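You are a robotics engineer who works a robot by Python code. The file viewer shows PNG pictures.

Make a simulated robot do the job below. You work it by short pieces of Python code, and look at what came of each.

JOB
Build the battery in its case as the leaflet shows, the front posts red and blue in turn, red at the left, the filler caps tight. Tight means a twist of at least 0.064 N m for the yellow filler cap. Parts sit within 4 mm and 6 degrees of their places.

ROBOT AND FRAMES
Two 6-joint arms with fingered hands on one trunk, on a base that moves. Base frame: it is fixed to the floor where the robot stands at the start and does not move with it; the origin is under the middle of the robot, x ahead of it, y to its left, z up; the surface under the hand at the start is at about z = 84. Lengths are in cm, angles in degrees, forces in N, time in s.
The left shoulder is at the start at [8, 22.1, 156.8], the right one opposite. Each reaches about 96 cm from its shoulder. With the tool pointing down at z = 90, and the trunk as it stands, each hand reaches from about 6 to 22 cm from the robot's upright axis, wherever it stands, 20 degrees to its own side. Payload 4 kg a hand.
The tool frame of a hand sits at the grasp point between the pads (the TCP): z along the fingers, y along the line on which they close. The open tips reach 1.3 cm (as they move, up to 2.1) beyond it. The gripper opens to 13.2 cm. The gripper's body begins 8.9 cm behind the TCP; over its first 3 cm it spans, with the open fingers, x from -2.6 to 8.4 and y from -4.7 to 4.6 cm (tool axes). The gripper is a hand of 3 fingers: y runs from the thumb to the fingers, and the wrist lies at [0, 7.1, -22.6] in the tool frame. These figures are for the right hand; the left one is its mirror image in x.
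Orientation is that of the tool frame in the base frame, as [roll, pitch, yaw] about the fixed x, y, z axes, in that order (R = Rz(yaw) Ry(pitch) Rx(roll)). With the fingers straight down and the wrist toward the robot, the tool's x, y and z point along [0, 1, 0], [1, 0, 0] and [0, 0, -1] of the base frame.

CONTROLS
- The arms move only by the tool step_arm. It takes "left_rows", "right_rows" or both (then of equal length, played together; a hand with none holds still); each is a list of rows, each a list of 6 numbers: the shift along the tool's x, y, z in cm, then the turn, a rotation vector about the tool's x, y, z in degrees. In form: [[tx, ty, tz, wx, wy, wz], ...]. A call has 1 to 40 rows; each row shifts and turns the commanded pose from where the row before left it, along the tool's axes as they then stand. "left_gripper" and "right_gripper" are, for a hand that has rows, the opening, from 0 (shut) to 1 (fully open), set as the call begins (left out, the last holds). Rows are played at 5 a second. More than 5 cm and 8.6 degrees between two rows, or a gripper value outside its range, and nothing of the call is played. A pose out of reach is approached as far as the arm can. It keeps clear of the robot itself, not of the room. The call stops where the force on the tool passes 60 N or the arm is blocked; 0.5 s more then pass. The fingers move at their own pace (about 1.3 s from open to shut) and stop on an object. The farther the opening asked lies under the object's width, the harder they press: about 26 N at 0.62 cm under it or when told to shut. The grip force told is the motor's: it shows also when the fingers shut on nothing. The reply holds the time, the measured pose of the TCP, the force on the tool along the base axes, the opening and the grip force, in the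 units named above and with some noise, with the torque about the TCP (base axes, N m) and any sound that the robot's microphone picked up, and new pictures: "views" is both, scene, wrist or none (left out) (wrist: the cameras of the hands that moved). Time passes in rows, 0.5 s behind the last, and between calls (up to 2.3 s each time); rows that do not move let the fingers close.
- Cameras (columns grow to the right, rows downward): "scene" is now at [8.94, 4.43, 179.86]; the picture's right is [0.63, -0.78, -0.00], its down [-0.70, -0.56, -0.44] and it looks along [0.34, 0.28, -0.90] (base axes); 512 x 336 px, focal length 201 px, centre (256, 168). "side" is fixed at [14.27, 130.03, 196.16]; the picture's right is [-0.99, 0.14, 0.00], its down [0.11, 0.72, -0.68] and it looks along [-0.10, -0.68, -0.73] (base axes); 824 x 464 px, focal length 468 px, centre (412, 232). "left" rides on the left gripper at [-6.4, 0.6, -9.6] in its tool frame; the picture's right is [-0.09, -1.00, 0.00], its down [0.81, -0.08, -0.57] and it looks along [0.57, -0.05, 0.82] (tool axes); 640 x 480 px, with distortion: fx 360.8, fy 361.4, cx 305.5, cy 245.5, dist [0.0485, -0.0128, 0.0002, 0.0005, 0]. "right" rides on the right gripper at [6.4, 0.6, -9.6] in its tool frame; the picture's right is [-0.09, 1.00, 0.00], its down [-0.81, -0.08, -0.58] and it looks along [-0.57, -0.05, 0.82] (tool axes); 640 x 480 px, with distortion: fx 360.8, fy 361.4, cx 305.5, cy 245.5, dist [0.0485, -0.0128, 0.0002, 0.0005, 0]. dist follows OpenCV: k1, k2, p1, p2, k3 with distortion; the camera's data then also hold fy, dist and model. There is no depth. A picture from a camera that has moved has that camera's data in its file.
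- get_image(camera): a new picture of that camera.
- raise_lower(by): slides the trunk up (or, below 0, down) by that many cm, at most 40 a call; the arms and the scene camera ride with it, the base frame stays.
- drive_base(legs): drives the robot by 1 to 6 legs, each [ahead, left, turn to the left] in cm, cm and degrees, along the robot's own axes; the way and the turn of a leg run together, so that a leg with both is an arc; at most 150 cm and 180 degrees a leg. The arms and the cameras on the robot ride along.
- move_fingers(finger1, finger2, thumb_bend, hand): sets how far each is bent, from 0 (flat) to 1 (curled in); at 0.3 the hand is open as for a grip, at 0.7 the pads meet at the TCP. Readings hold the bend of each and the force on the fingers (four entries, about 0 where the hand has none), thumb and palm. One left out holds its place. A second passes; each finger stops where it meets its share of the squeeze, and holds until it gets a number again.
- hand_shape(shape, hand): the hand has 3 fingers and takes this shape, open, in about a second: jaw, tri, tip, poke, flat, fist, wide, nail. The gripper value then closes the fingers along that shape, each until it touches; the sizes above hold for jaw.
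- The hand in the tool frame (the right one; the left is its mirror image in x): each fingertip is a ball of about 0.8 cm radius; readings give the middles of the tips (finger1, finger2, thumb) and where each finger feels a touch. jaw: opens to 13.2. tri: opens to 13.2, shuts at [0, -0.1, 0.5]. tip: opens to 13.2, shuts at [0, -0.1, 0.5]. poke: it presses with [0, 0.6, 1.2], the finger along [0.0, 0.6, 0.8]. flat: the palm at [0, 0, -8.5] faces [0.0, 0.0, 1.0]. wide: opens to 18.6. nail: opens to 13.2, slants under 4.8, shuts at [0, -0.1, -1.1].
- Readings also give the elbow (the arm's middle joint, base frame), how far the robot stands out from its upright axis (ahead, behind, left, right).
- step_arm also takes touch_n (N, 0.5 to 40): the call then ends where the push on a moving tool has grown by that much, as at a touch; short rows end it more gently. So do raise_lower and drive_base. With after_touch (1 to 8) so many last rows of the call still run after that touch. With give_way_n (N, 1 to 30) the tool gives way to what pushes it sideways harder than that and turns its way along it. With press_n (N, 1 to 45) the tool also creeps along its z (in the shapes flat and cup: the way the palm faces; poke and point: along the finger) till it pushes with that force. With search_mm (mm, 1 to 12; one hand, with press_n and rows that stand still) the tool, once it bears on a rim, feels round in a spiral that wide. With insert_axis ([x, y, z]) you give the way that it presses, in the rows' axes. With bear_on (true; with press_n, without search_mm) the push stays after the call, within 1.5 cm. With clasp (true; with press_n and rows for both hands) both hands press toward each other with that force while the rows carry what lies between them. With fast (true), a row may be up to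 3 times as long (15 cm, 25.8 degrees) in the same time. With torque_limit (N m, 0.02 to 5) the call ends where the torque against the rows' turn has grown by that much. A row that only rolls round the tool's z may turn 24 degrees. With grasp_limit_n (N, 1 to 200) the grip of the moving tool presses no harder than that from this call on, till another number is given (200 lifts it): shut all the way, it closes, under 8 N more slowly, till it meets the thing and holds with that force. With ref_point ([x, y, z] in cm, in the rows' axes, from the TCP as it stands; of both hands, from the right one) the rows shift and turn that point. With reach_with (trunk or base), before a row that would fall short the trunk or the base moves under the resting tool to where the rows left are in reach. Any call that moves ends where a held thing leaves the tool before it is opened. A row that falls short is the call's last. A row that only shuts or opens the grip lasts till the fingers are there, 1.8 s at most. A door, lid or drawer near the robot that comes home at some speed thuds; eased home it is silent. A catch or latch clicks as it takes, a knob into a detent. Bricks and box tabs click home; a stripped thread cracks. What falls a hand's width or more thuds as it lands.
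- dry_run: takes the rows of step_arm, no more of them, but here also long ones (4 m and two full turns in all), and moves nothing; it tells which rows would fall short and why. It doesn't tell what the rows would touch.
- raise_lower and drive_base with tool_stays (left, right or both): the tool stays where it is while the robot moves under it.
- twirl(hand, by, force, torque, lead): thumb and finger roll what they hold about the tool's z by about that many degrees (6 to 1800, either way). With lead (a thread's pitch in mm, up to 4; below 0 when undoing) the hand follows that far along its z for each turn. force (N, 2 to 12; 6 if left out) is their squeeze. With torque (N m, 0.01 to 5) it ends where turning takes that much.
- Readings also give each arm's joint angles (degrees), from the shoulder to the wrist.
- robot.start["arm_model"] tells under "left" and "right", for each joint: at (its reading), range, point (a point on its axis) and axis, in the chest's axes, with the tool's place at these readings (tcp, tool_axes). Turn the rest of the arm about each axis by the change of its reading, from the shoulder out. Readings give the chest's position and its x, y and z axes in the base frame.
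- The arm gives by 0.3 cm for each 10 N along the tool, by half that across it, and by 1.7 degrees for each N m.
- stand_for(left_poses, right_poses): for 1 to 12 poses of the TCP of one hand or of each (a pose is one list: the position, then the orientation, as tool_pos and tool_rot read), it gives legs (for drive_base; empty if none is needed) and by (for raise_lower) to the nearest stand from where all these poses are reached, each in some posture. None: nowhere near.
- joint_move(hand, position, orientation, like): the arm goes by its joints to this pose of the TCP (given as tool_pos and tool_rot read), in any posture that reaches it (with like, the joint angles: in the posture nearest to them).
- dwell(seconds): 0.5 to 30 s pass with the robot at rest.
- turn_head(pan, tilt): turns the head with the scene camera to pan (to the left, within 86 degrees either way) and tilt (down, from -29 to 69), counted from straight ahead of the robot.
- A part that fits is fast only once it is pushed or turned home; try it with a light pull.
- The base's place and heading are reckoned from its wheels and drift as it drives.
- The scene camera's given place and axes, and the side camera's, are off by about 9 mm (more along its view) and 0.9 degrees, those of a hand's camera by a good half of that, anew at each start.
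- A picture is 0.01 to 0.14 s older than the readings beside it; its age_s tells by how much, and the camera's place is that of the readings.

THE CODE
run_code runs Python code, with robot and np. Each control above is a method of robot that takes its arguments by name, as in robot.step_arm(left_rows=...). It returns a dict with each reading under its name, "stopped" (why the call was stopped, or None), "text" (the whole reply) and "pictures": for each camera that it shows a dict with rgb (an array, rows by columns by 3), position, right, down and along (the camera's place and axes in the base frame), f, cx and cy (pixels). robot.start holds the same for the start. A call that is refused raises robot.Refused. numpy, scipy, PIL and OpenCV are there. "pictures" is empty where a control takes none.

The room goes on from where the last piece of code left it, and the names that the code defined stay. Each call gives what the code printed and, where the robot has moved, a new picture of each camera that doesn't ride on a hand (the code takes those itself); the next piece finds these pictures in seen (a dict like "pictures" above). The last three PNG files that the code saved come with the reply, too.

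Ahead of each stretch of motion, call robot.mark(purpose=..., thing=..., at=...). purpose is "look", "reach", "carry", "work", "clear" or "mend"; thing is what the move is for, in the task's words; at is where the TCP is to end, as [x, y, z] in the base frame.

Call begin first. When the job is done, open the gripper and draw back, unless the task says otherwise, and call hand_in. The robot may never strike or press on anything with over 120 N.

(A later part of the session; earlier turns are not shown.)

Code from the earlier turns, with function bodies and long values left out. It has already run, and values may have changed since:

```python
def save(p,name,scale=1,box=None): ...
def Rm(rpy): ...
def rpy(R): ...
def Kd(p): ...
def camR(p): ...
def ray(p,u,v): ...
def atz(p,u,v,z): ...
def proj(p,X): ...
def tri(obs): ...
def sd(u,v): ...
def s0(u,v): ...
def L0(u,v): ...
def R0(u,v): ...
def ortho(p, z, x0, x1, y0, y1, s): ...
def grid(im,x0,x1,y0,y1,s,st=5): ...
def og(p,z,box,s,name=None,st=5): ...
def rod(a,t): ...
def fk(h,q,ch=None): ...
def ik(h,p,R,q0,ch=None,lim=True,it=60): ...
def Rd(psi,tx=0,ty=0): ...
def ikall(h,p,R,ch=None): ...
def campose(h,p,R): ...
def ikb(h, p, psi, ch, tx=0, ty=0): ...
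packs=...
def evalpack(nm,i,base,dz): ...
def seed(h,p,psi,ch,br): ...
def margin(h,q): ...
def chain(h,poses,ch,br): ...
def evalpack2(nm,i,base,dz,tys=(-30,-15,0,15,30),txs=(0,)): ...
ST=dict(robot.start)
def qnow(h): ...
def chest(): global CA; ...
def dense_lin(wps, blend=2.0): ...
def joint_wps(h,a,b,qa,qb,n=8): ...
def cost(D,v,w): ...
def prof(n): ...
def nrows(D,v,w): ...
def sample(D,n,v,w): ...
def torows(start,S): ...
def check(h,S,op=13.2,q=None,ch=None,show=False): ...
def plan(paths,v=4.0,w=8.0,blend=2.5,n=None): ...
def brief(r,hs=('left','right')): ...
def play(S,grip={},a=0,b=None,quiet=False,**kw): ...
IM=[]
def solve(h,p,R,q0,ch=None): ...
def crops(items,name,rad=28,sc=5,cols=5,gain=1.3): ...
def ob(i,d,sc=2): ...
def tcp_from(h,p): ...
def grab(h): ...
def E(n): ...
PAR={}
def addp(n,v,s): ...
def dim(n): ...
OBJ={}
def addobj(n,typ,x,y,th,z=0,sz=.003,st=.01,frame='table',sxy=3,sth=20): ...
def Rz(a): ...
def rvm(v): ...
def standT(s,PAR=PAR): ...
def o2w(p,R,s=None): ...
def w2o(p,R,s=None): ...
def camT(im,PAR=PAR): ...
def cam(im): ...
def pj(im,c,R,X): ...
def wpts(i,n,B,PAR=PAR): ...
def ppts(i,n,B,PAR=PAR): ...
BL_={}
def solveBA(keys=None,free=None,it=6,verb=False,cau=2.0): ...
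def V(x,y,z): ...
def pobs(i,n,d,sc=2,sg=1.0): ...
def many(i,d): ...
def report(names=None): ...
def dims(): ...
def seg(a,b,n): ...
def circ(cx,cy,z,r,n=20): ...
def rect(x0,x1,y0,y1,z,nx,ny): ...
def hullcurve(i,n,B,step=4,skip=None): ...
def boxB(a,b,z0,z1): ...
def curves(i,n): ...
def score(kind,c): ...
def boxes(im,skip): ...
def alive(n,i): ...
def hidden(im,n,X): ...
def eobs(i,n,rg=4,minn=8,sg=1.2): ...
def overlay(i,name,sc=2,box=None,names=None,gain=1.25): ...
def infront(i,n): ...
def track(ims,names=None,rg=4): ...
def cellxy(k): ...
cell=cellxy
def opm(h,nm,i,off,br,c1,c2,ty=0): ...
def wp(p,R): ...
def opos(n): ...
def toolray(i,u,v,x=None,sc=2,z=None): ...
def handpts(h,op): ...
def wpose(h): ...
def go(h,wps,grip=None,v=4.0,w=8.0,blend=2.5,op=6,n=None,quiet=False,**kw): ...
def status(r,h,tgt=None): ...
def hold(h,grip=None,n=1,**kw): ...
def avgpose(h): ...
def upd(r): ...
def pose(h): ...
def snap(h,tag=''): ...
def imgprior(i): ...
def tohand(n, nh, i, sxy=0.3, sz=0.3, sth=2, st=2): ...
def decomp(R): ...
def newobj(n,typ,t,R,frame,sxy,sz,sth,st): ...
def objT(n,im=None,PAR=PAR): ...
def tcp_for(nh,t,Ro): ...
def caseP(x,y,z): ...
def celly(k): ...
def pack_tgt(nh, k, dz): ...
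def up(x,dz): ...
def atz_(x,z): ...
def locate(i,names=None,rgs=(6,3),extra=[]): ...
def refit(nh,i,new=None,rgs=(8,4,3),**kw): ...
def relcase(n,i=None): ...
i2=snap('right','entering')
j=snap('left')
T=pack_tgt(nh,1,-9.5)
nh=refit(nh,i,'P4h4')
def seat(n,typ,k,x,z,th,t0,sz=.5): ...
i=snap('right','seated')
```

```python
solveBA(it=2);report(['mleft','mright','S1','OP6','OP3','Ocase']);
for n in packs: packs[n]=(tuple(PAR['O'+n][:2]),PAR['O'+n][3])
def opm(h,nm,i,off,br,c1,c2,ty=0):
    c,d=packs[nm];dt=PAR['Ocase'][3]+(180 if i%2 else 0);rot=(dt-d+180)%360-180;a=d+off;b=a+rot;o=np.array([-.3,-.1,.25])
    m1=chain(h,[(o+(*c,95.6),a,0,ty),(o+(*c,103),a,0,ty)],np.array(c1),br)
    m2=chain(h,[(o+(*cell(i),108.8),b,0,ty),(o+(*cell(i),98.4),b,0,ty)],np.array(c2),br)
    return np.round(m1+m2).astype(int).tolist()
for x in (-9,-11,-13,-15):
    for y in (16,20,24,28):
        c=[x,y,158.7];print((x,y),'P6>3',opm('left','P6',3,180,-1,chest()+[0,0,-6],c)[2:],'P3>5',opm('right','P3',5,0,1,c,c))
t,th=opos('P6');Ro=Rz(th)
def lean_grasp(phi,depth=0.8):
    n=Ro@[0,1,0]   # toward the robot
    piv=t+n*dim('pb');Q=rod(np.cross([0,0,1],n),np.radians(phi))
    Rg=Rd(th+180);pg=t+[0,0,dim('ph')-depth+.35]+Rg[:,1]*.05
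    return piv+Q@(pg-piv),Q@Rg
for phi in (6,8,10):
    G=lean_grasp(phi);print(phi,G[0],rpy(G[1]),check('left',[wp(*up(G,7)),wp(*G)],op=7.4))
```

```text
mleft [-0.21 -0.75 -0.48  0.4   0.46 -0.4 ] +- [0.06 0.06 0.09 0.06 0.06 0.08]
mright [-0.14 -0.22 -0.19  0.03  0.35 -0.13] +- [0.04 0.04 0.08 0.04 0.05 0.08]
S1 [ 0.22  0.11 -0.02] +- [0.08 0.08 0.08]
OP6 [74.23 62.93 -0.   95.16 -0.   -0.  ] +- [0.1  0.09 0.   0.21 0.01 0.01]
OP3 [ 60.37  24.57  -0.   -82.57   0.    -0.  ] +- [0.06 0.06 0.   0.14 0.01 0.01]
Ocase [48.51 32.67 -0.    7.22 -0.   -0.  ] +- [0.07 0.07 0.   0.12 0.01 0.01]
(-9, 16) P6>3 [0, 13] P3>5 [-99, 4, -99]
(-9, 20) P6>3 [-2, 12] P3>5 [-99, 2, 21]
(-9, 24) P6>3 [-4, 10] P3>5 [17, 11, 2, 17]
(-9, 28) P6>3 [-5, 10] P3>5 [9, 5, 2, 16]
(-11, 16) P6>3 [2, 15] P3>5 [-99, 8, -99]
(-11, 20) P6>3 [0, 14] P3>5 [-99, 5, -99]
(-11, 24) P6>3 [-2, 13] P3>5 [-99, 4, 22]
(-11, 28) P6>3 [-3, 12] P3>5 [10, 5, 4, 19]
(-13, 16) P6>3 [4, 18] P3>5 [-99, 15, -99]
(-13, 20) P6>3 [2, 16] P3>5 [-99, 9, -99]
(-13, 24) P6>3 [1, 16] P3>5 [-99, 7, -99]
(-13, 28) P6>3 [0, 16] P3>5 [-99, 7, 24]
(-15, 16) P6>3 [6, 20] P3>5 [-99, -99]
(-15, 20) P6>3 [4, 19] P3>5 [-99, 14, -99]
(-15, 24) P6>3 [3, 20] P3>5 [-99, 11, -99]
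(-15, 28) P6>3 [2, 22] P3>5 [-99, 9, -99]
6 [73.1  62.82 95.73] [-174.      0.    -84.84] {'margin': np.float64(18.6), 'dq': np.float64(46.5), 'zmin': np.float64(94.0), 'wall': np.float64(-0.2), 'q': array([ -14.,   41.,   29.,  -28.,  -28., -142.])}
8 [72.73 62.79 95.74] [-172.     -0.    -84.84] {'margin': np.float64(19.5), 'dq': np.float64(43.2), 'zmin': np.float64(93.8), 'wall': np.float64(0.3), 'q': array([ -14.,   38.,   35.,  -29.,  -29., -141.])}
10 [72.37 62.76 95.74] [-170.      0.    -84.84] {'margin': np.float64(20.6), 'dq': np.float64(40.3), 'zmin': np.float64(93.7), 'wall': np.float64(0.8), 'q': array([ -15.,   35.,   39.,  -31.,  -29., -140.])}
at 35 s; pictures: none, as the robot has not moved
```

```python
def lean_grasp(phi,depth,ty):
    n=Ro@[0,1,0];piv=t+n*dim('pb');Q=rod(np.cross([0,0,1],n),np.radians(phi))
    Rg=Rd(th+180,0,ty);pg=t+[0,0,dim('ph')-depth]-Rg[:,2]*.35+Rg[:,1]*.05
    return piv+Q@(pg-piv),Q@Rg
G=lean_grasp(9,1.15,7);print(G[0],rpy(G[1]))
def jpath(h,b,qseed,a=None,qa=None,n=8):
    a=a or pose(h);qa=qnow(h) if qa is None else qa;qb=solve(h,*b,qseed);return joint_wps(h,a,b,qa,qb,n),qb
wr,qb=jpath('right',wp([60,31,112],Rd(-108)),[0,15,95,-18,-78,-155]);print(qb)
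wr=[(p+[0,0,3.0*np.sin(np.pi*(k+1)/len(wr))],R) for k,(p,R) in enumerate(wr)]
wl=[wp(G[0]+[-1.5,0,12.5],G[1]),wp(*up(G,7))]
S=plan({'left':wl,'right':wr},w=8.3);print(len(S['left']))
print(check('left',S['left'],op=13.2),check('left',S['left'],op=7.6));print(check('right',S['right'],op=5.4,show=True))
print(robot.dry_run(left_rows=torows(pose('left'),S['left']),right_rows=torows(pose('right'),S['right']))['text'])
```

```text
[72.6  62.82 95.4 ] [-170.93   -6.91  -85.94]
[  -1.82   15.1   100.55  -13.38  -77.86 -161.13]
35
{'margin': np.float64(13.3), 'dq': np.float64(1.6), 'zmin': np.float64(99.8), 'wall': np.float64(-1.4), 'q': array([ -12.,   30.,   59.,  -11.,  -40., -157.])} {'margin': np.float64(13.3), 'dq': np.float64(1.6), 'zmin': np.float64(100.2), 'wall': np.float64(0.4), 'q': array([ -12.,   30.,   59.,  -11.,  -40., -157.])}
[ 47.8  42.3 105.7] [179.  -2.  10.] [  -6.    6.  102.   40. -105.   98.] [ 10.3   2.7 104.5  25.6]
[ 49.3  42.1 106.2] [177.  -6.  14.] [  -6.    6.  103.   39. -105.   92.] [ 10.4   6.  104.8  25. ]
[ 51.2  41.9 106.8] [174. -11.  20.] [  -6.    7.  103.   37. -104.   84.] [ 10.8   7.8 105.3  24.4]
[ 53.1  41.6 107.4] [171. -16.  26.] [  -6.    7.  103.   35. -104.   76.] [ 11.4   8.1 105.7  23.9]
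[ 54.9  41.5 108.1] [167. -21.  33.] [  -5.    7.  103.   34. -103.   68.] [ 12.2   8.2 106.2  23.6]
[ 56.3  41.6 109.1] [162. -24.  41.] [  -5.    8.  104.   32. -103.   60.] [ 12.3   7.6 107.   22.3]
[ 57.8  41.7 110.1] [156. -26.  49.] [  -5.    8.  104.   30. -102.   53.] [ 12.6   7.8 107.7  20.7]
[ 59.2  41.8 111.1] [150. -28.  58.] [  -5.    8.  104.   29. -102.   45.] [ 13.3   8.1 108.5  19.2]
[ 60.5  42.  112.1] [144. -29.  66.] [  -5.    9.  104.   27. -101.   36.] [ 14.    8.2 109.2  17.8]
[ 61.4  42.3 113.1] [138. -28.  75.] [  -5.    9.  105.   25. -101.   28.] [ 14.3   7.9 110.   17. ]
[ 62.1  42.7 114. ] [133. -26.  84.] [  -5.    9.  105.   24. -100.   20.] [ 14.7   8.  110.7  16.3]
[ 62.9  43.1 115. ] [128. -23.  92.] [  -5.   10.  105.   22. -100.   12.] [ 15.4   8.1 111.4  15.6]
[ 63.6  43.5 115.9] [124. -20. 100.] [ -4.  10. 105.  21. -99.   4.] [ 16.2   8.2 112.2  14.9]
[ 63.8  43.9 116.5] [121. -16. 107.] [ -4.  10. 105.  19. -98.  -4.] [ 16.7   8.1 112.6  14.6]
[ 64.   44.3 117. ] [118. -11. 114.] [ -4.  11. 105.  17. -98. -12.] [ 17.2   8.  112.9  14.4]
[ 64.1  44.8 117.5] [117.  -6. 120.] [ -4.  11. 105.  15. -97. -20.] [ 18.    8.  113.2  14.3]
[ 64.2  45.2 118. ] [116.  -2. 127.] [ -4.  12. 105.  14. -96. -28.] [ 19.    8.  113.6  14.2]
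[ 64.   45.3 118.1] [116.   3. 133.] [ -4.  12. 105.  12. -95. -36.] [ 19.6   8.2 113.7  14.5]
[ 63.7  45.4 118. ] [117.   8. 140.] [ -3.  12. 104.  11. -95. -44.] [ 20.4   8.1 113.7  15. ]
[ 63.4  45.5 117.9] [119.  13. 146.] [ -3.  12. 104.   9. -94. -52.] [ 21.3   8.  113.8  15.5]
[ 63.1  45.6 117.8] [121.  17. 153.] [ -3.  13. 104.   7. -93. -60.] [ 22.4   7.9 114.   16. ]
[ 62.7  45.3 117.4] [125.  21. 161.] [ -3.  13. 104.   6. -92. -68.] [ 23.2   8.1 113.7  16.7]
[ 62.3  44.8 116.9] [129.  24. 168.] [ -3.  13. 104.   4. -91. -76.] [ 24.    8.1 113.4  17.6]
[ 61.8  44.3 116.3] [135.  27. 177.] [ -3.  14. 103.   2. -90. -84.] [ 25.1   7.9 113.1  18.2]
[ 61.4  43.8 115.8] [ 140.   28. -174.] [ -3.  14. 103.   1. -89. -92.] [ 26.4   7.7 112.8  18.4]
[ 61.   42.9 115.2] [ 146.   29. -166.] [  -3.   14.  103.   -1.  -88. -100.] [ 27.4   7.9 112.4  18.6]
[ 60.7  41.7 114.6] [ 152.   28. -157.] [  -2.   14.  102.   -2.  -87. -108.] [ 28.2   8.  112.1  18.8]
[ 60.4  40.5 114. ] [ 158.   26. -148.] [  -2.   15.  102.   -4.  -86. -115.] [ 29.4   7.8 111.7  18.8]
[ 60.1  39.2 113.4] [ 163.   24. -140.] [  -2.   15.  102.   -6.  -84. -123.] [ 30.8   7.6 111.3  18.6]
[ 59.9  37.9 112.9] [ 168.   20. -132.] [  -2.   15.  102.   -7.  -83. -131.] [ 32.1   7.6 111.1  18.4]
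[ 59.8  36.1 112.7] [ 172.   16. -126.] [  -2.   15.  101.   -9.  -82. -138.] [ 32.8   7.7 111.   18.1]
[ 59.8  34.4 112.4] [ 175.   11. -119.] [  -2.   16.  101.  -10.  -81. -146.] [ 25.9   7.6 111.   17.8]
[ 59.8  32.6 112.2] [ 178.    6. -114.] [  -2.   15.  101.  -12.  -80. -154.] [ 18.4   7.5 110.9  17.6]
[ 59.8  31.4 112.1] [ 179.    2. -110.] [  -2.   15.  101.  -13.  -78. -159.] [ 13.1   5.2 110.8  17.6]
[ 59.8  30.9 112. ] [-180.    0. -108.] [  -2.   15.  101.  -13.  -78. -161.] [ 10.9   2.2 110.7  17.6]
{'margin': np.float64(10.3), 'dq': np.float64(8.2), 'zmin': np.float64(104.5), 'wall': np.float64(14.2), 'q': array([  -2.,   15.,  101.,  -13.,  -78., -161.])}
every row is in reach
left fingertips at the last pose, as now bent (base frame): [[65.0, 63.2, 100.7], [65.2, 60.8, 101.0], [79.8, 63.3, 103.2]]
right fingertips at the last pose, as now bent (base frame): [[56.6, 30.8, 111.4], [57.4, 33.0, 111.4], [62.7, 30.1, 111.5]]
at 35 s; pictures: scene, side
```

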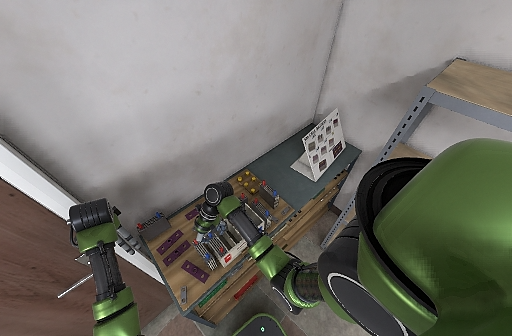

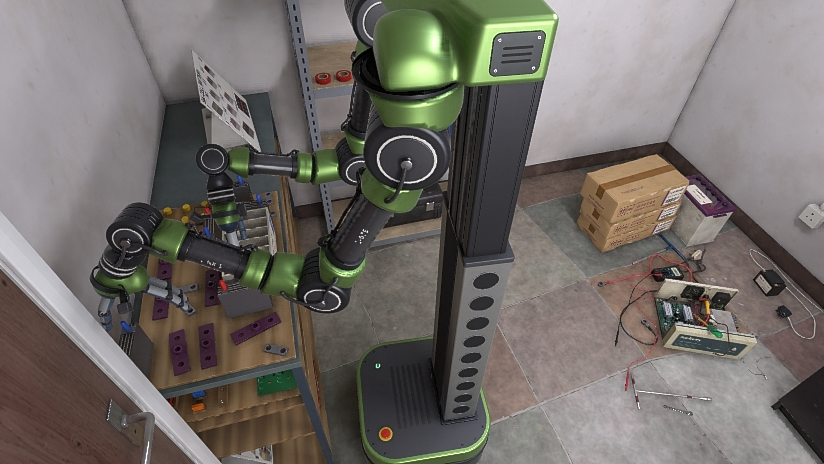

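```python
wl=[wp(G[0]+[-3,0.3,13],G[1]),wp(G[0]+[-0.8,0,7],G[1])]
S=plan({'left':wl,'right':wr},w=8.3)
robot.mark(purpose='reach',thing='plate pack for cell 3',at=list(np.round(wp(*G)[0],1)))
r=play(S,{'left':0.575,'right':0.40})
i=snap('left','overP6');j=snap('right','travel')
locate(i);locate(j);solveBA(it=2);report(['mleft','mright','OP6','I%d'%i,'I%d'%j]);status(r,'left')
overlay(i,'a.png');overlay(j,'b.png')
```

```text
left pos [71.47, 62.72, 102.52] rot [-170.9, -7.0, -85.7] F [-0.1, -0.5, 0.5] M [0.01, 0.01, 0.02] w 7.64 g 0.1 q [ -12.   28.   62.  -11.  -42. -157.]
right pos [59.72, 30.91, 111.94] rot [179.9, -0.1, -107.9] F [-0.4, 0.0, -0.4] M [-0.01, -0.03, 0.0] w 5.31 g 0.1 q [  -2.   15.  101.  -14.  -78. -161.]
mleft [-0.21 -0.76 -0.44  0.38  0.46 -0.41] +- [0.06 0.06 0.08 0.05 0.05 0.08]
mright [-0.14 -0.24 -0.18  0.04  0.35 -0.13] +- [0.04 0.04 0.08 0.04 0.04 0.07]
OP6 [74.22 62.93 -0.   95.25 -0.   -0.  ] +- [0.1  0.09 0.   0.16 0.01 0.01]
I19 [ 0.03 -0.04 -0.01  0.02  0.02  0.01] +- [0.05 0.04 0.05 0.06 0.06 0.05]
I20 [ 0.04 -0.04  0.05 -0.04 -0.02 -0.04] +- [0.05 0.05 0.04 0.06 0.06 0.04]
left [ 71.8   62.72 102.54] rpy [-170.9   -7.   -85.8] F [-0.1, -0.5, 0.5] M [0.01, 0.01, 0.02] w 7.64 g 0.1
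   left joints allow a turn about the tool's z of [10.0, -90.0]
   right joints allow a turn about the tool's z of [80.0, -10.0]
at 42 s; pictures: scene, side, a.png, b.png
```

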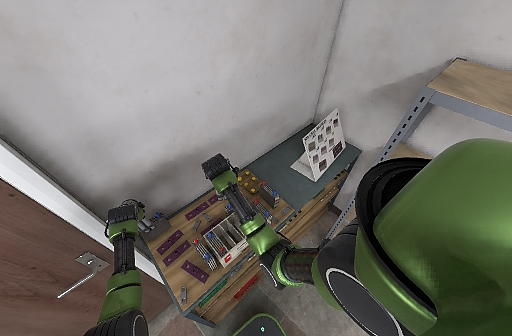

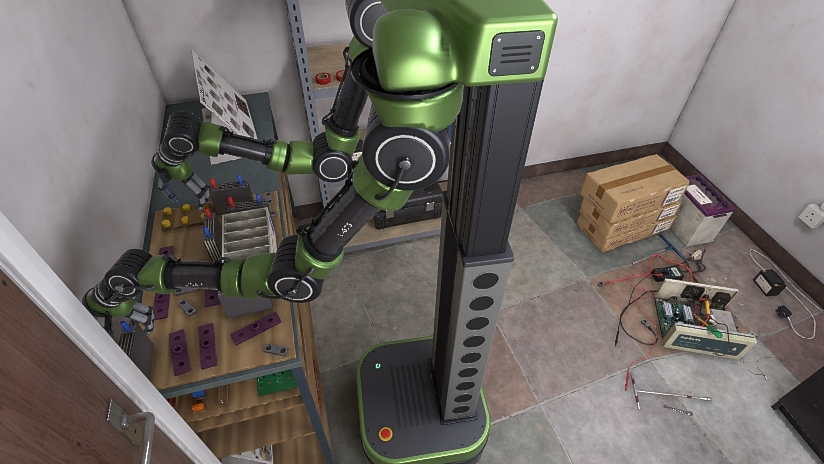

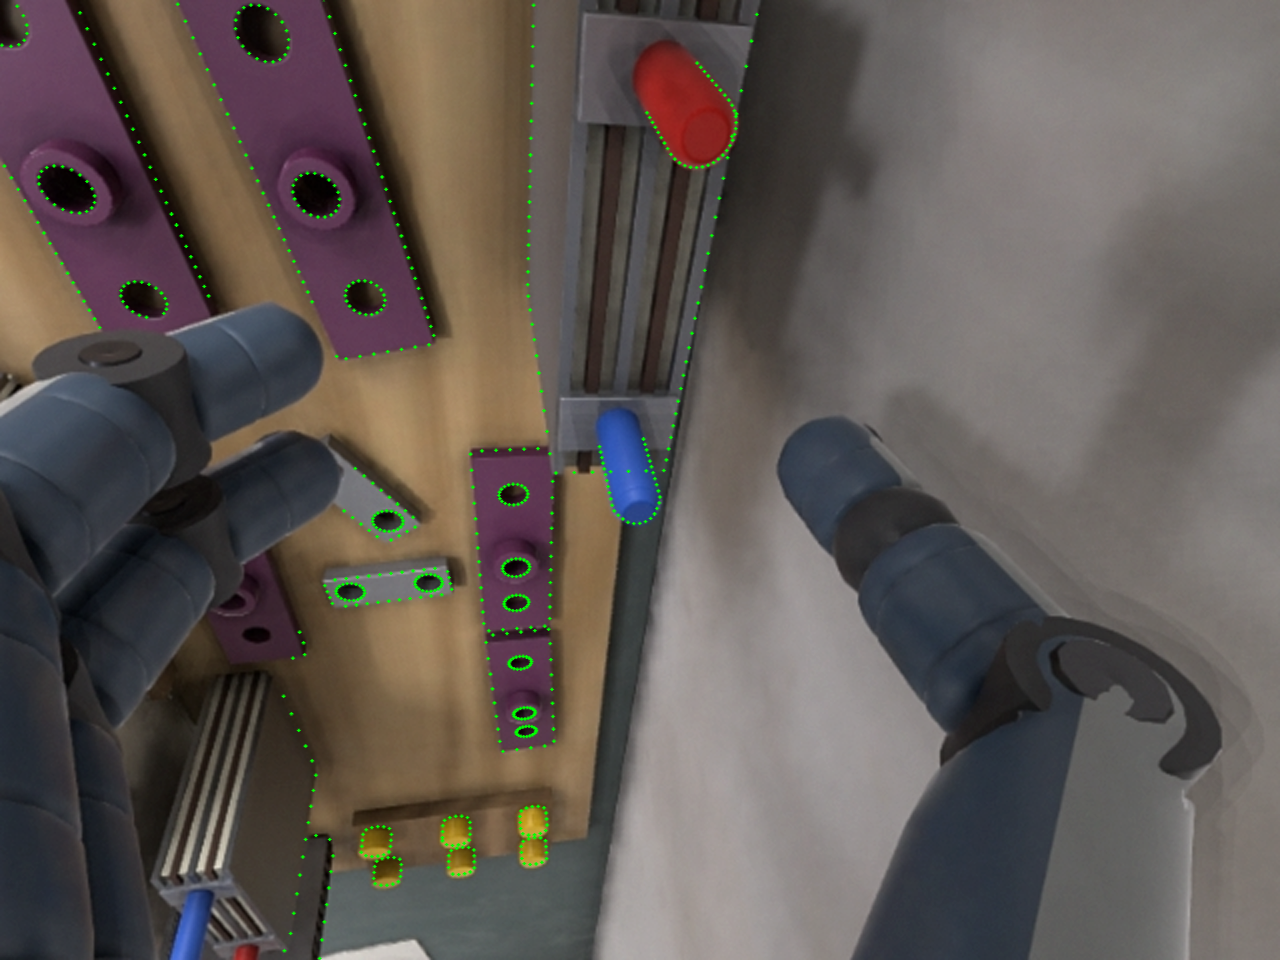

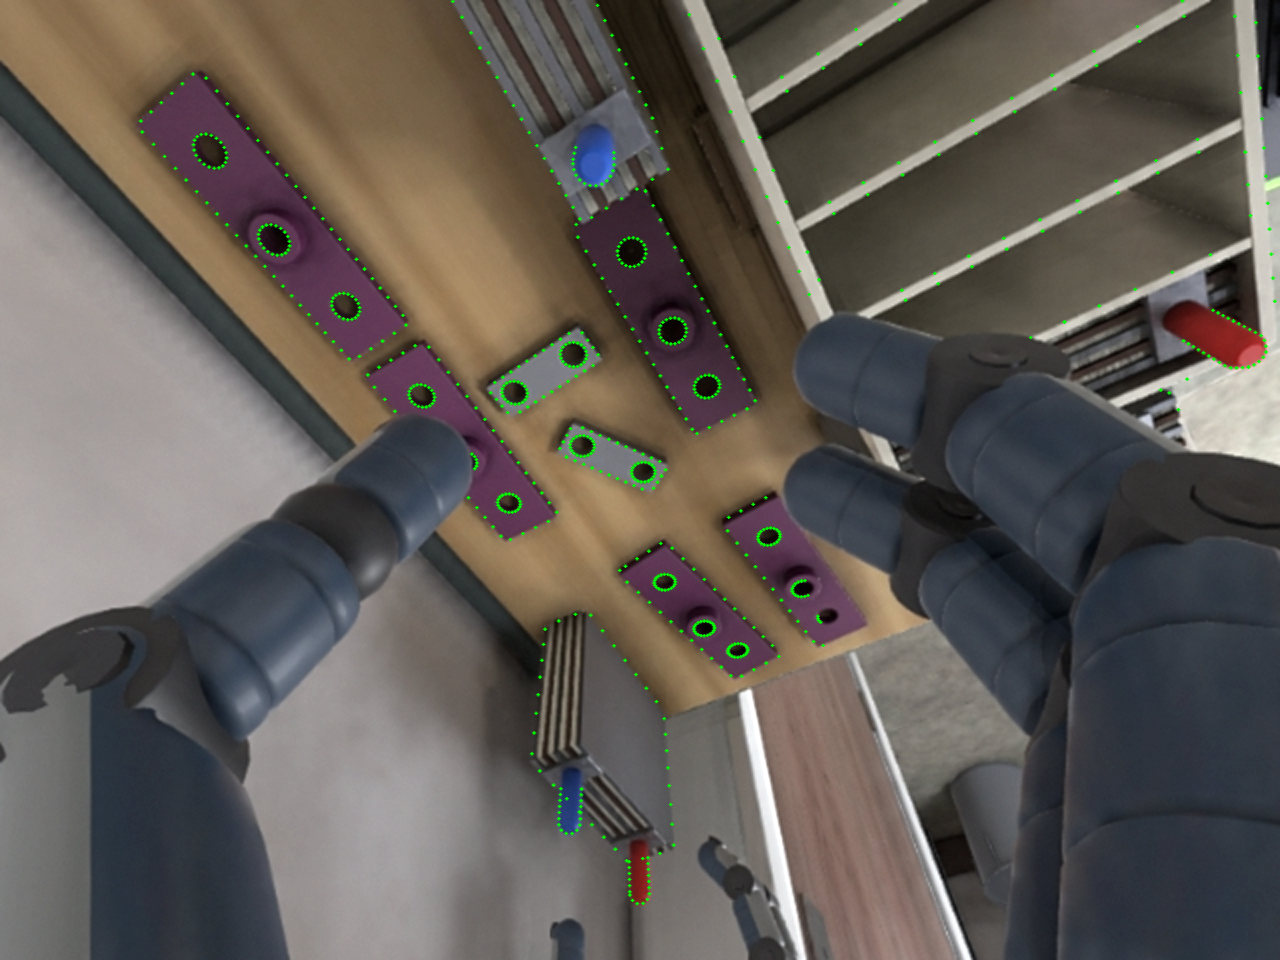

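```python
t,th=opos('P6');Ro=Rz(th);G=lean_grasp(9,1.15,7)
r=go('left',[up(G,3.5),G],v=2.0,blend=1.5,op=7.6,touch_n=4)
i=snap('left','atP6');locate(i);print(wpose('left')[0],G[0])
if not r['stopped']:
    r=hold('left',0.0,grasp_limit_n=26);print(ST['left_fingertips'],ST['left_finger forces'])
    j=snap('left','heldP6');locate(j,[n for n in OBJ if n!='P6'])
    overlay(j,'b.png',1.5)
overlay(i,'a.png',1.5)
```

```text
left [72.63 62.89 95.27] rpy [-171.    -7.   -86.1] F [-0.2, 0.2, -0.1] M [-0.04, 0.0, 0.04] w 7.64 g 0.0 err [ 0.04  0.07 -0.12] [-0.1  0.1 -0.3]
   left joints allow a turn about the tool's z of [0.0, -40.0]
[72.62 62.88 95.17] [72.59 62.82 95.39]
left [72.51 62.91 95.17] rpy [-171.3   -7.   -86.2] F [0.9, -0.9, 0.5] M [-0.07, 0.11, -0.01] w 2.91 g 26.1
   left_mean force [0.16, 0.03, 0.13]
   left_touch [[-1.2, 0.27, 0.66], [1.18, 0.15, 0.52], [0.01, -3.29, 0.23]]
   right_mean force [-0.04, 0.08, -0.06]
   left joints allow a turn about the tool's z of [0.0, -40.0]
[[-1.24, 0.8, 0.48], [1.27, 0.68, 0.52], [0.12, -3.79, 0.32]] [13.0, 12.3, 0.0, 0.1, 25.1, 0.1]
at 50 s; pictures: scene, side, b.png, a.png
```

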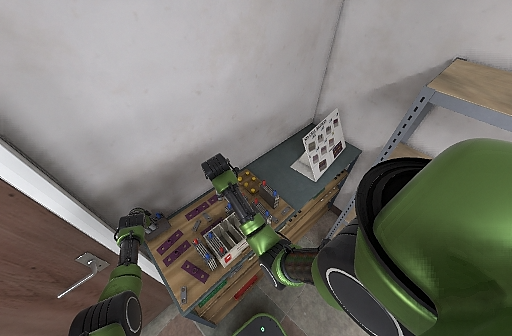

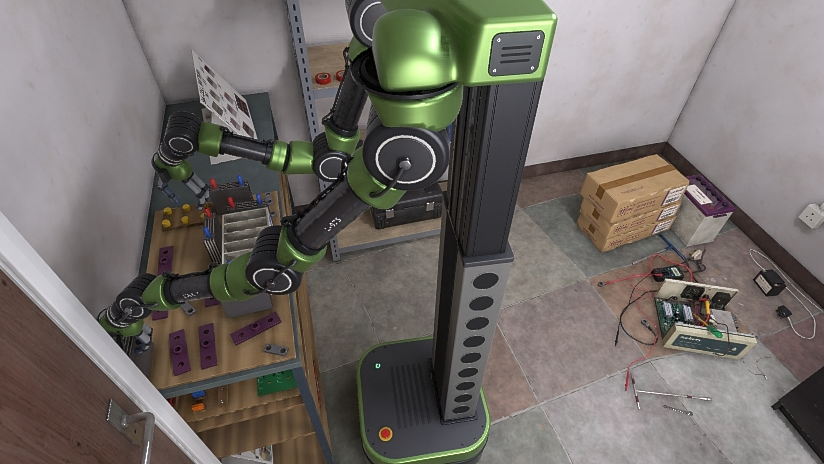

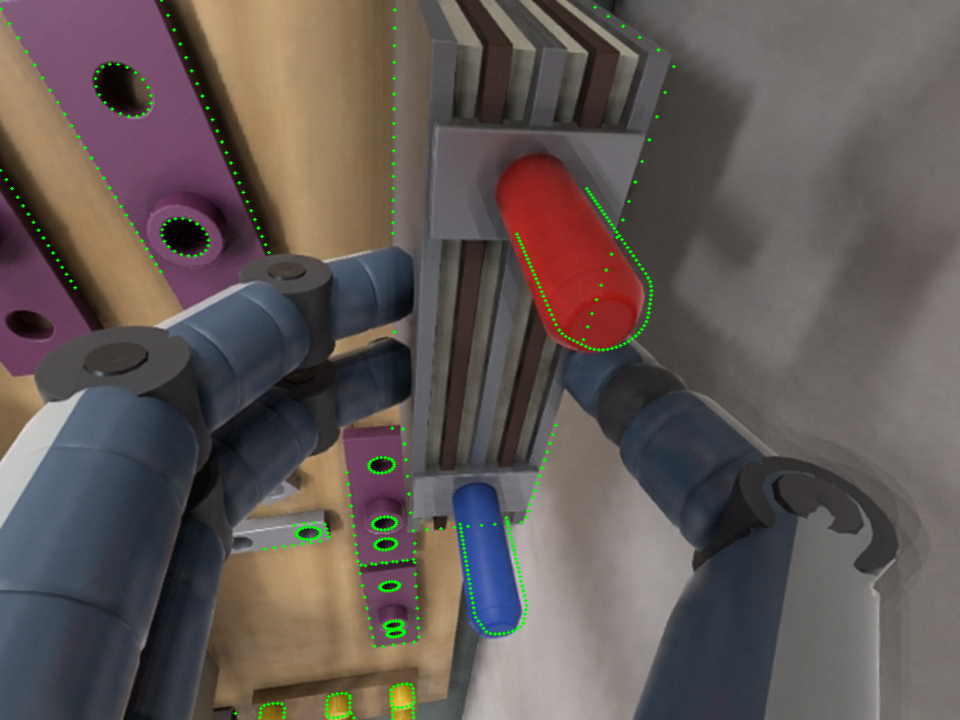

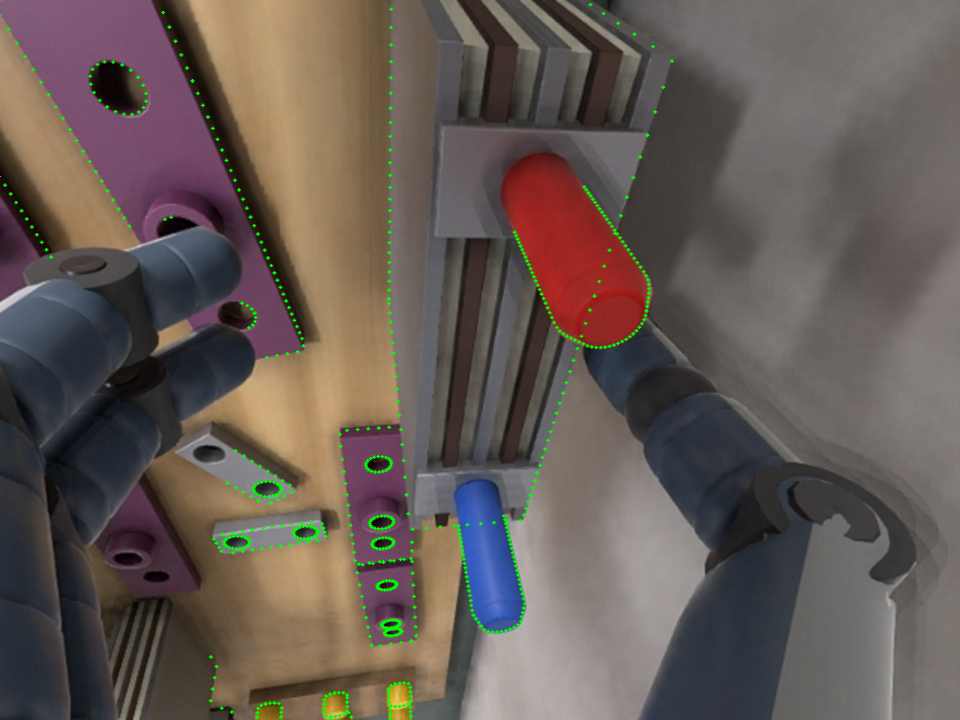

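```python
tohand('P6','P6h',j);nh=refit('P6h',j,rgs=(10,6,3));print(objT(nh,IM[j])[0],decomp(objT(nh,IM[j])[1]))
def marg(h,X,c,q0):
    q,e=ik(h,X[0]+[-.3,-.1,.25],X[1],q0,np.array(c,float),lim=False);return (round(margin(h,q)) if e<.1 else -99)
for x in (-11,-12.5,-14):
    for y in (20,24,28):
        print((x,y),[marg('left',pack_tgt(nh,3,dz),[x,y,158.7],[-15,20,70,-35,-105,-70]) for dz in (3.6,0.8,-8.5)])
```

```text
OP6h [  -1.21    0.18   -9.85 -178.93   -7.88    7.16] +- [0.06 0.03 0.03 0.12 0.14 0.19]
[74.21 63.03 85.35] (np.float64(95.45649560075769), np.float64(0.21188569933296725), np.float64(-0.7110352988666886))
(-11, 20) [0, 3, 14]
(-11, 24) [-2, 1, 12]
(-11, 28) [-3, 0, 12]
(-12.5, 20) [1, 4, 15]
(-12.5, 24) [-1, 2, 14]
(-12.5, 28) [-2, 1, 15]
(-14, 20) [3, 5, 17]
(-14, 24) [1, 4, 17]
(-14, 28) [0, 3, 19]
at 50 s; pictures: none, as the robot has not moved
```

```python
robot.mark(purpose='carry',thing='plate pack for cell 3',at=list(np.round(wp(*pack_tgt(nh,3,-8.5))[0],1)))
T=pack_tgt(nh,3,4.0);Tt=(T[0]+[12.4,26.4,0],Rz(-8)@T[1]);a=wpose('left')
r=go('left',[(a[0]+[-.4,0,2.5],a[1]),(a[0]+[-4,-.3,10],a[1]),(a[0]+[-7,-.8,15],Rz(20)@a[1]),Tt],v=3.6,w=7,blend=3,op=3.3)
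i=snap('left','travel');locate(i);nh=refit(nh,i,'P6h2');print(objT(nh,IM[i])[0],decomp(objT(nh,IM[i])[1]),ST['left_fingertips'])
overlay(i,'a.png',1.5)
```

```text
left [ 60.8   59.4  111.08] rpy [-172.    -7.3   -2.1] F [0.3, -0.5, -9.3] M [-0.17, 0.0, -0.01] w 2.79 g 26.1 err [-0.01 -0.12  0.04] [ 0.  -0.2  0.3]
   left_touch [[-1.2, 0.27, 0.56], [1.1, 0.32, 0.64], [0.01, -3.14, 0.31]]
   left joints allow a turn about the tool's z of [100.0, 0.0]
OP6h2 [  -1.29    0.63  -10.03 -179.09   -4.58    7.51] +- [0.05 0.03 0.03 0.11 0.15 0.17]
[ 60.76  61.44 101.21] (np.float64(179.65079761698638), np.float64(3.3211267551785935), np.float64(0.1254699220510343)) [[-1.24, 0.8, 0.48], [1.16, 0.78, 0.43], [0.02, -3.74, 0.27]]
at 54 s; pictures: scene, side, a.png
```

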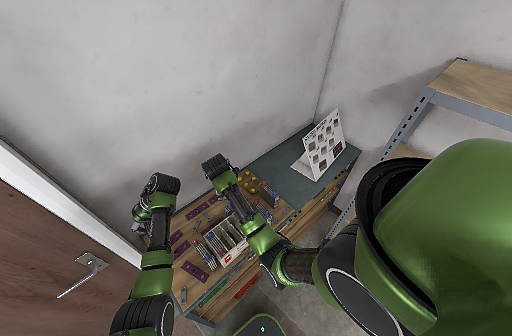

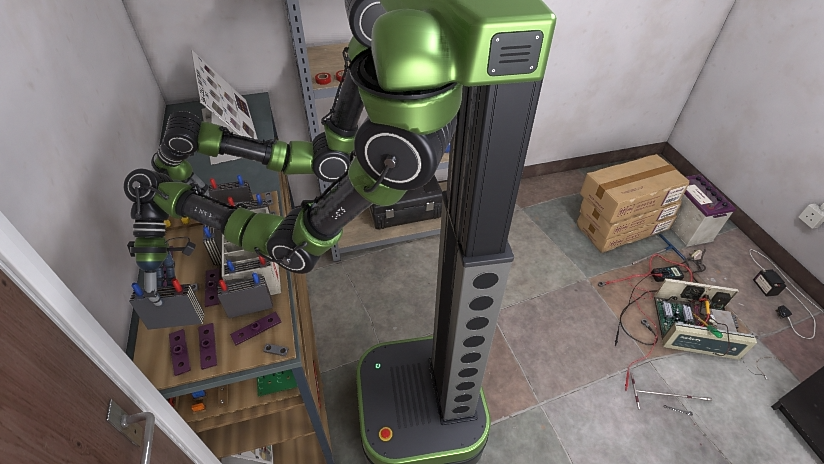

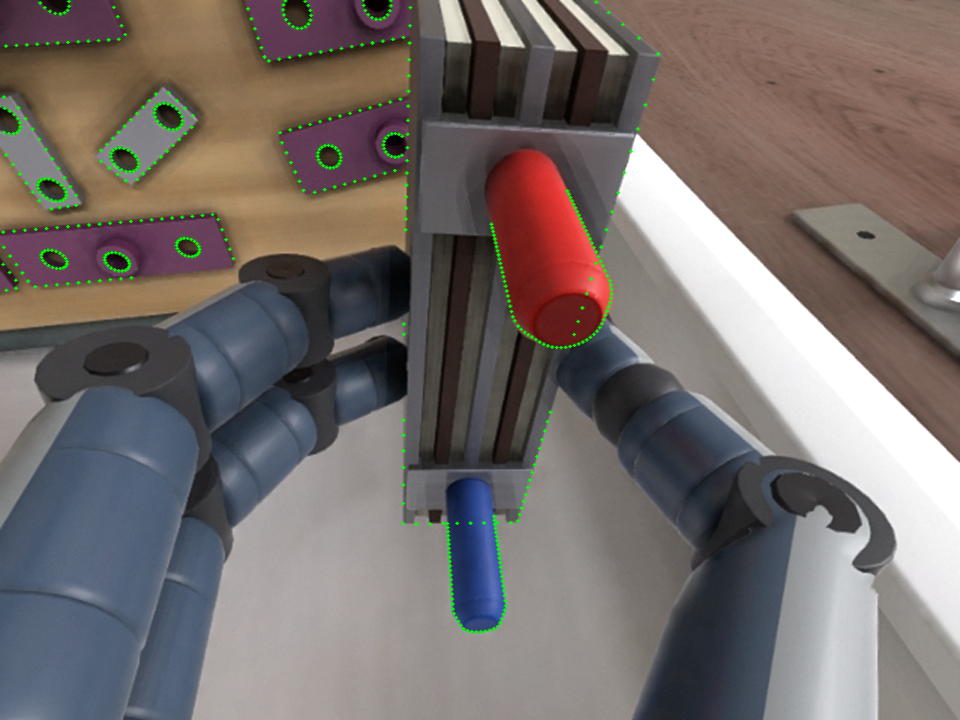

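```python
r=upd(robot.drive_base(legs=[[-12.7,-26.2,0]]));status(r,'left');print(ST['robot x, y, heading'],ST['chest position'])
STAND=2;addp('S2',PAR['S1'],[1,1,1])
i=snap('left','C');j=snap('right','C');IM[j]['other']=i
nh=refit(nh,i,'P6h3')
for rg in (10,6,3):
    track([i,j],[n for n in OBJ if OBJ[n]['frame']!='tool'],rg);solveBA([k for k in BL_ if BL_[k][0] in(i,j)],['S2','I%d'%i,'I%d'%j],it=3)
solveBA([k for k in BL_ if BL_[k][0] in(i,j)],['S2'],it=1,verb=True)
report(['S2','I%d'%i,'I%d'%j]);print(relcase(nh,i),celly(3))
overlay(i,'a.png',1.5);overlay(j,'b.png',1.5)
```

```text
left [ 48.28  33.05 111.12] rpy [-172.    -7.4   -2.3] F [-0.1, 0.0, -8.7] M [-0.19, -0.01, 0.0] w 2.83 g 26.2
   left_touch [[-1.13, 0.35, 0.6], [1.11, 0.19, 0.63], [0.0, -3.15, 0.24]]
[-13.91, 26.75, 0.8] [-13.07, 26.82, 158.77]
OP6h3 [  -1.33    0.64  -10.02 -179.05   -4.8     7.62] +- [0.05 0.03 0.03 0.11 0.14 0.17]
24 P6h3:0.2 P2:1.0 P5:0.2 C4:0.4 C5:0.4 C6:0.2 case:0.4 Q1:0.3
25 P1:0.4 P2:0.7 P3:0.3 C1:0.4 C3:0.3 K1:0.2 K2:0.2 K3:0.6 c2:0.4 c3:0.5 c4:0.5 c5:0.5 c6:0.3 case:0.2
S2 [ 0.24  0.02 -0.11] +- [0.01 0.01 0.02]
I24 [ 0.01  0.07 -0.04  0.1  -0.01  0.  ] +- [0.06 0.06 0.02 0.05 0.06 0.06]
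I25 [-0.01 -0.07  0.03 -0.03 -0.   -0.  ] +- [0.06 0.06 0.03 0.04 0.05 0.06]
(array([ 0.14,  2.45, 15.91]), array([172.09,   3.27,  -0.38])) 1.994911196561476
at 56 s; pictures: scene, side, a.png, b.png
```

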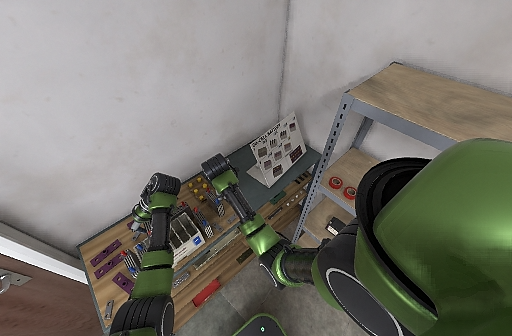

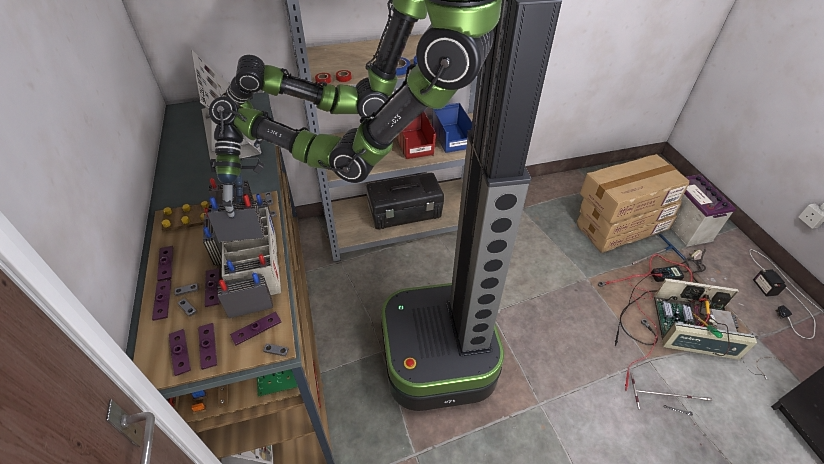

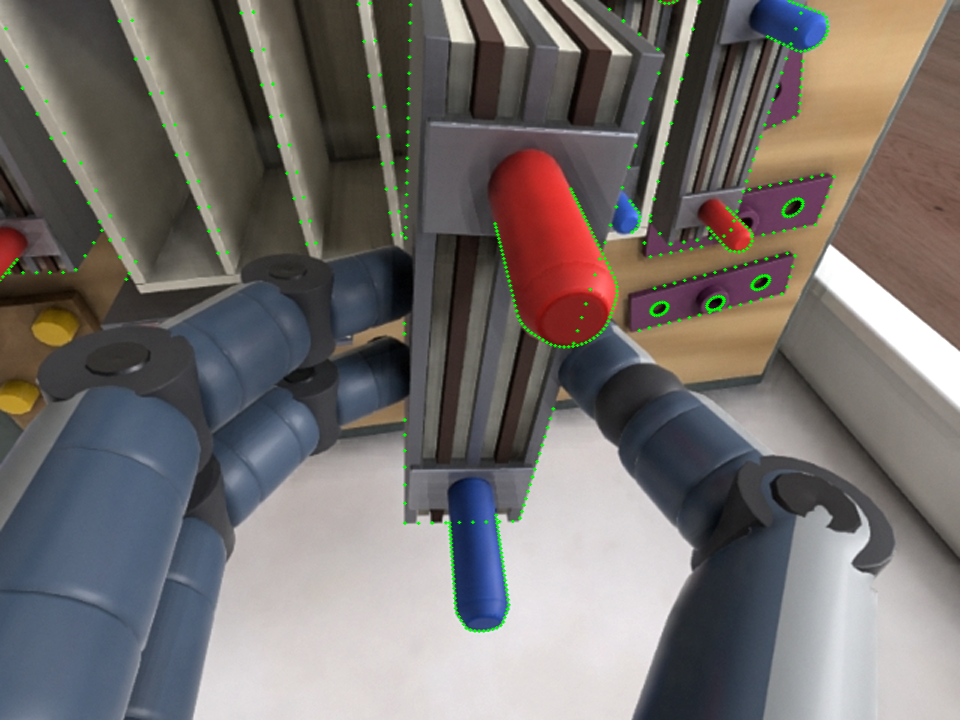

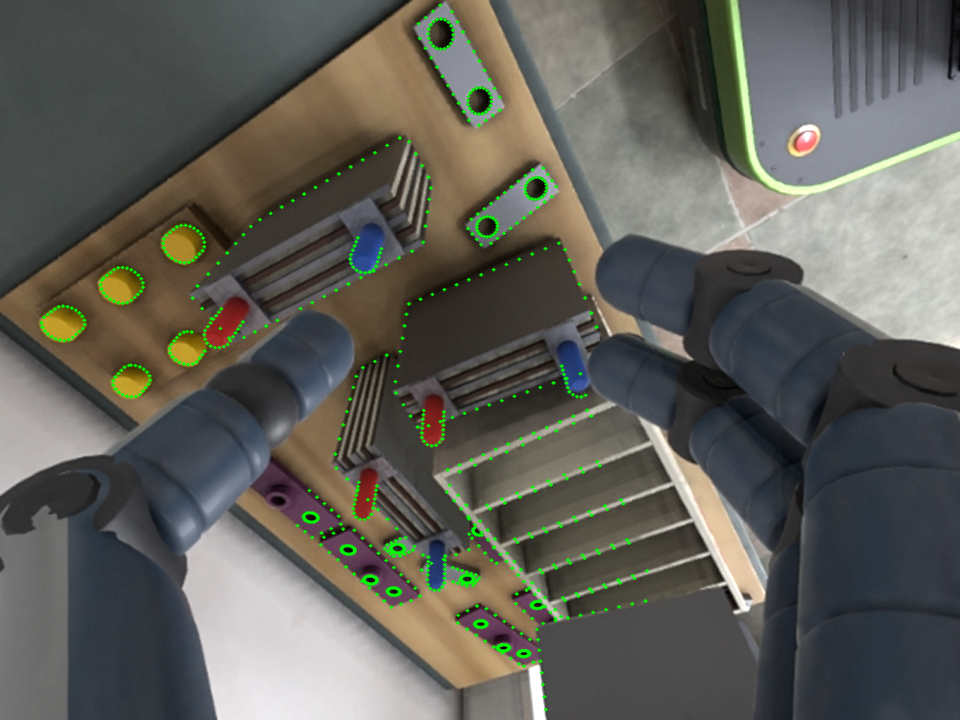

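```python
CNT=[0]
def other(h): return 'left' if h=='right' else 'right'
def measure(h,nh,both=True):
    i=snap(h,'held');CNT[0]+=1;nh=refit(nh,i,nh.split('h')[0]+'h_%d'%CNT[0]);locate(i)
    j=None
    if both:
        j=snap(other(h),'watch');IM[j]['other']=i;locate(j,rgs=(4,3))
        if infront(j,nh):
            for rg in (3,2):
                if eobs(j,nh,rg)>=8: solveBA([('e',i,nh),('e',j,nh)],['O'+nh],it=3)
    print('in case:',*relcase(nh,i),'tips',ST[h+'_fingertips'])
    return nh,i,j
def deep_dz(h,nh,k,gap=0.08):
    T=pack_tgt(nh,k,0);zt=(T[0]+np.array(ST[h+'_fingertips'])@T[1].T)[:,2].min()-0.8
    return caseP(0,0,dim('ch'))[2]+gap-zt
r=go('left',[pack_tgt(nh,3,0.9)],v=2,w=5,op=3.3)
nh,i,j=measure('left',nh);print(celly(3),deep_dz('left',nh,3))
overlay(j,'a.png',4,(320,300,560,480))
```

```text
left [ 48.45  33.18 108.15] rpy [-175.2   -7.6    6. ] F [0.5, 0.0, -9.5] M [-0.13, -0.02, -0.02] w 2.83 g 25.7 err [0.02 0.01 0.  ] [-0.   0.   0.1]
   left_touch [[-1.15, 0.34, 0.62], [1.17, 0.13, 0.6], [0.02, -3.13, 0.33]]
   left joints allow a turn about the tool's z of [100.0, 0.0]
OP6h_1 [  -1.37    0.71  -10.03 -179.08   -4.46    7.83] +- [0.05 0.03 0.03 0.11 0.14 0.17]
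in case: [ 0.01  2.18 12.83] [-179.95    0.38   -0.07] tips [[-1.24, 0.8, 0.48], [1.15, 0.63, 0.43], [0.05, -3.8, 0.4]]
1.994911196561476 -8.461660393584765
at 57 s; pictures: scene, side, a.png
```

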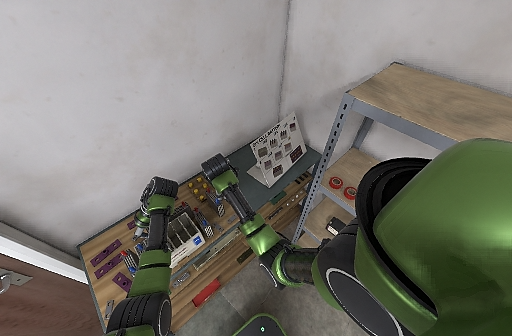

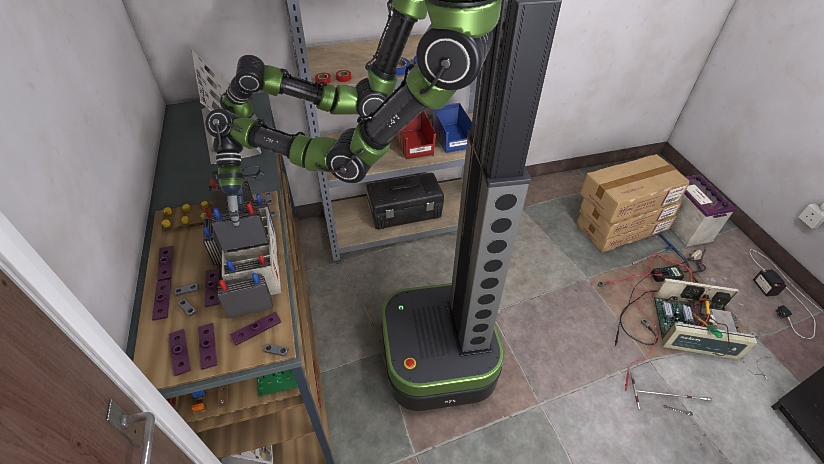

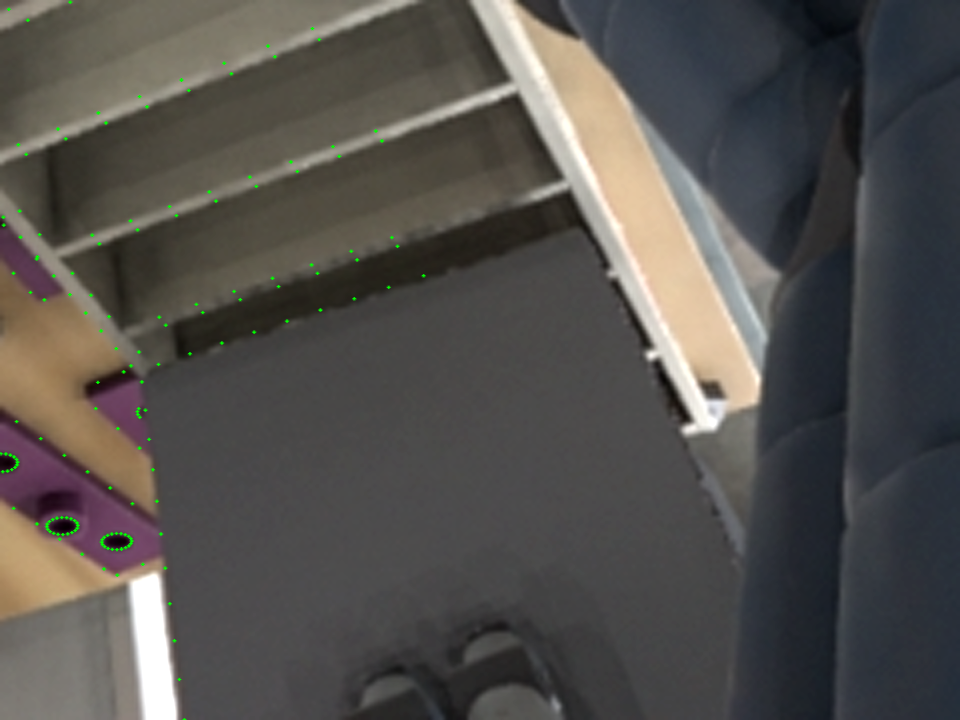

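```python
def insert_pack(h,nh,k):
    dz=deep_dz(h,nh,k)
    robot.mark(purpose='carry',thing='plate pack into cell %d'%k,at=list(np.round(wp(*pack_tgt(nh,k,dz))[0],1)))
    S1=plan({h:[wp(*pack_tgt(nh,k,0.45)),wp(*pack_tgt(nh,k,-0.8))]},v=0.5,blend=0.2)[h]
    a,b=S1[-1],wp(*pack_tgt(nh,k,dz))
    S2=[(a[0]+(b[0]-a[0])*s,b[1]) for s in prof(6)[0]]
    r=play({h:S1+S2},quiet=True,touch_n=5);status(r,h,pack_tgt(nh,k,dz))
    return r,wpose(h)[0][2]-pack_tgt(nh,k,dz)[0][2]
def release_pack(h,nh,k,g=0.34,lift=7):
    robot.mark(purpose='clear',thing='plate pack in cell %d'%k,at=list(np.round(pose(h)[0]+[0,0,lift],1)))
    r=hold(h,g);OBJ[nh]['t1']=len(IM)
    r=go(h,[up(wpose(h),lift)],op=4.4)
    i=snap(h,'seated');Q='Q%d'%k
    seat(Q,'pack',k,0,0.5,180 if k%2 else 0,i);OBJ[Q]['body']=False;OBJ['case']['cells']=[c for c in OBJ['case']['cells'] if c!=k]
    locate(i,[n for n in OBJ if n!=Q]);refit(Q,i,rgs=(10,6,3));print(Q,*relcase(Q),celly(k));return i
r,e=insert_pack('left',nh,3)
if e<0.5:
    i=release_pack('left',nh,3,g=0.5);overlay(i,'a.png',1.5)
```

```text
left [48.41 33.17 98.96] rpy [-175.6   -7.4    6. ] F [0.5, -0.9, -9.2] M [-0.16, -0.02, 0.03] w 2.88 g 25.9 err [0.01 0.02 0.15] [-0.1  0.2 -0.1]
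   left_touch [[-1.14, 0.19, 0.46], [1.07, 0.14, 0.52], [-0.06, -3.21, 0.29]]
   left joints allow a turn about the tool's z of [110.0, -240.0]
left [48.37 33.14 98.98] rpy [-175.5   -7.3    6. ] F [0.8, 0.2, 0.5] M [0.03, 0.01, 0.01] w 6.59 g 0.1
   left_mean force [0.23, -0.44, -1.91]
   right_mean force [0.02, -0.06, 0.26]
   left joints allow a turn about the tool's z of [110.0, -240.0]
left [ 48.46  33.16 105.97] rpy [-175.6   -7.4    6. ] F [0.4, 0.6, -0.7] M [-0.01, -0.01, 0.01] w 6.57 g 0.1 err [ 0.09  0.03 -0.01] [-0.  -0.1  0. ]
   left joints allow a turn about the tool's z of [100.0, -10.0]
OQ3 [  48.26   34.62   85.76 -172.82    0.05   -0.  ] +- [0.11 0.09 0.08 0.16 0.4  0.37]
Q3 [-0.01  1.97  0.51] [179.97   0.05  -0.01] 1.994911196561476
at 66 s; pictures: scene, side, a.png
```

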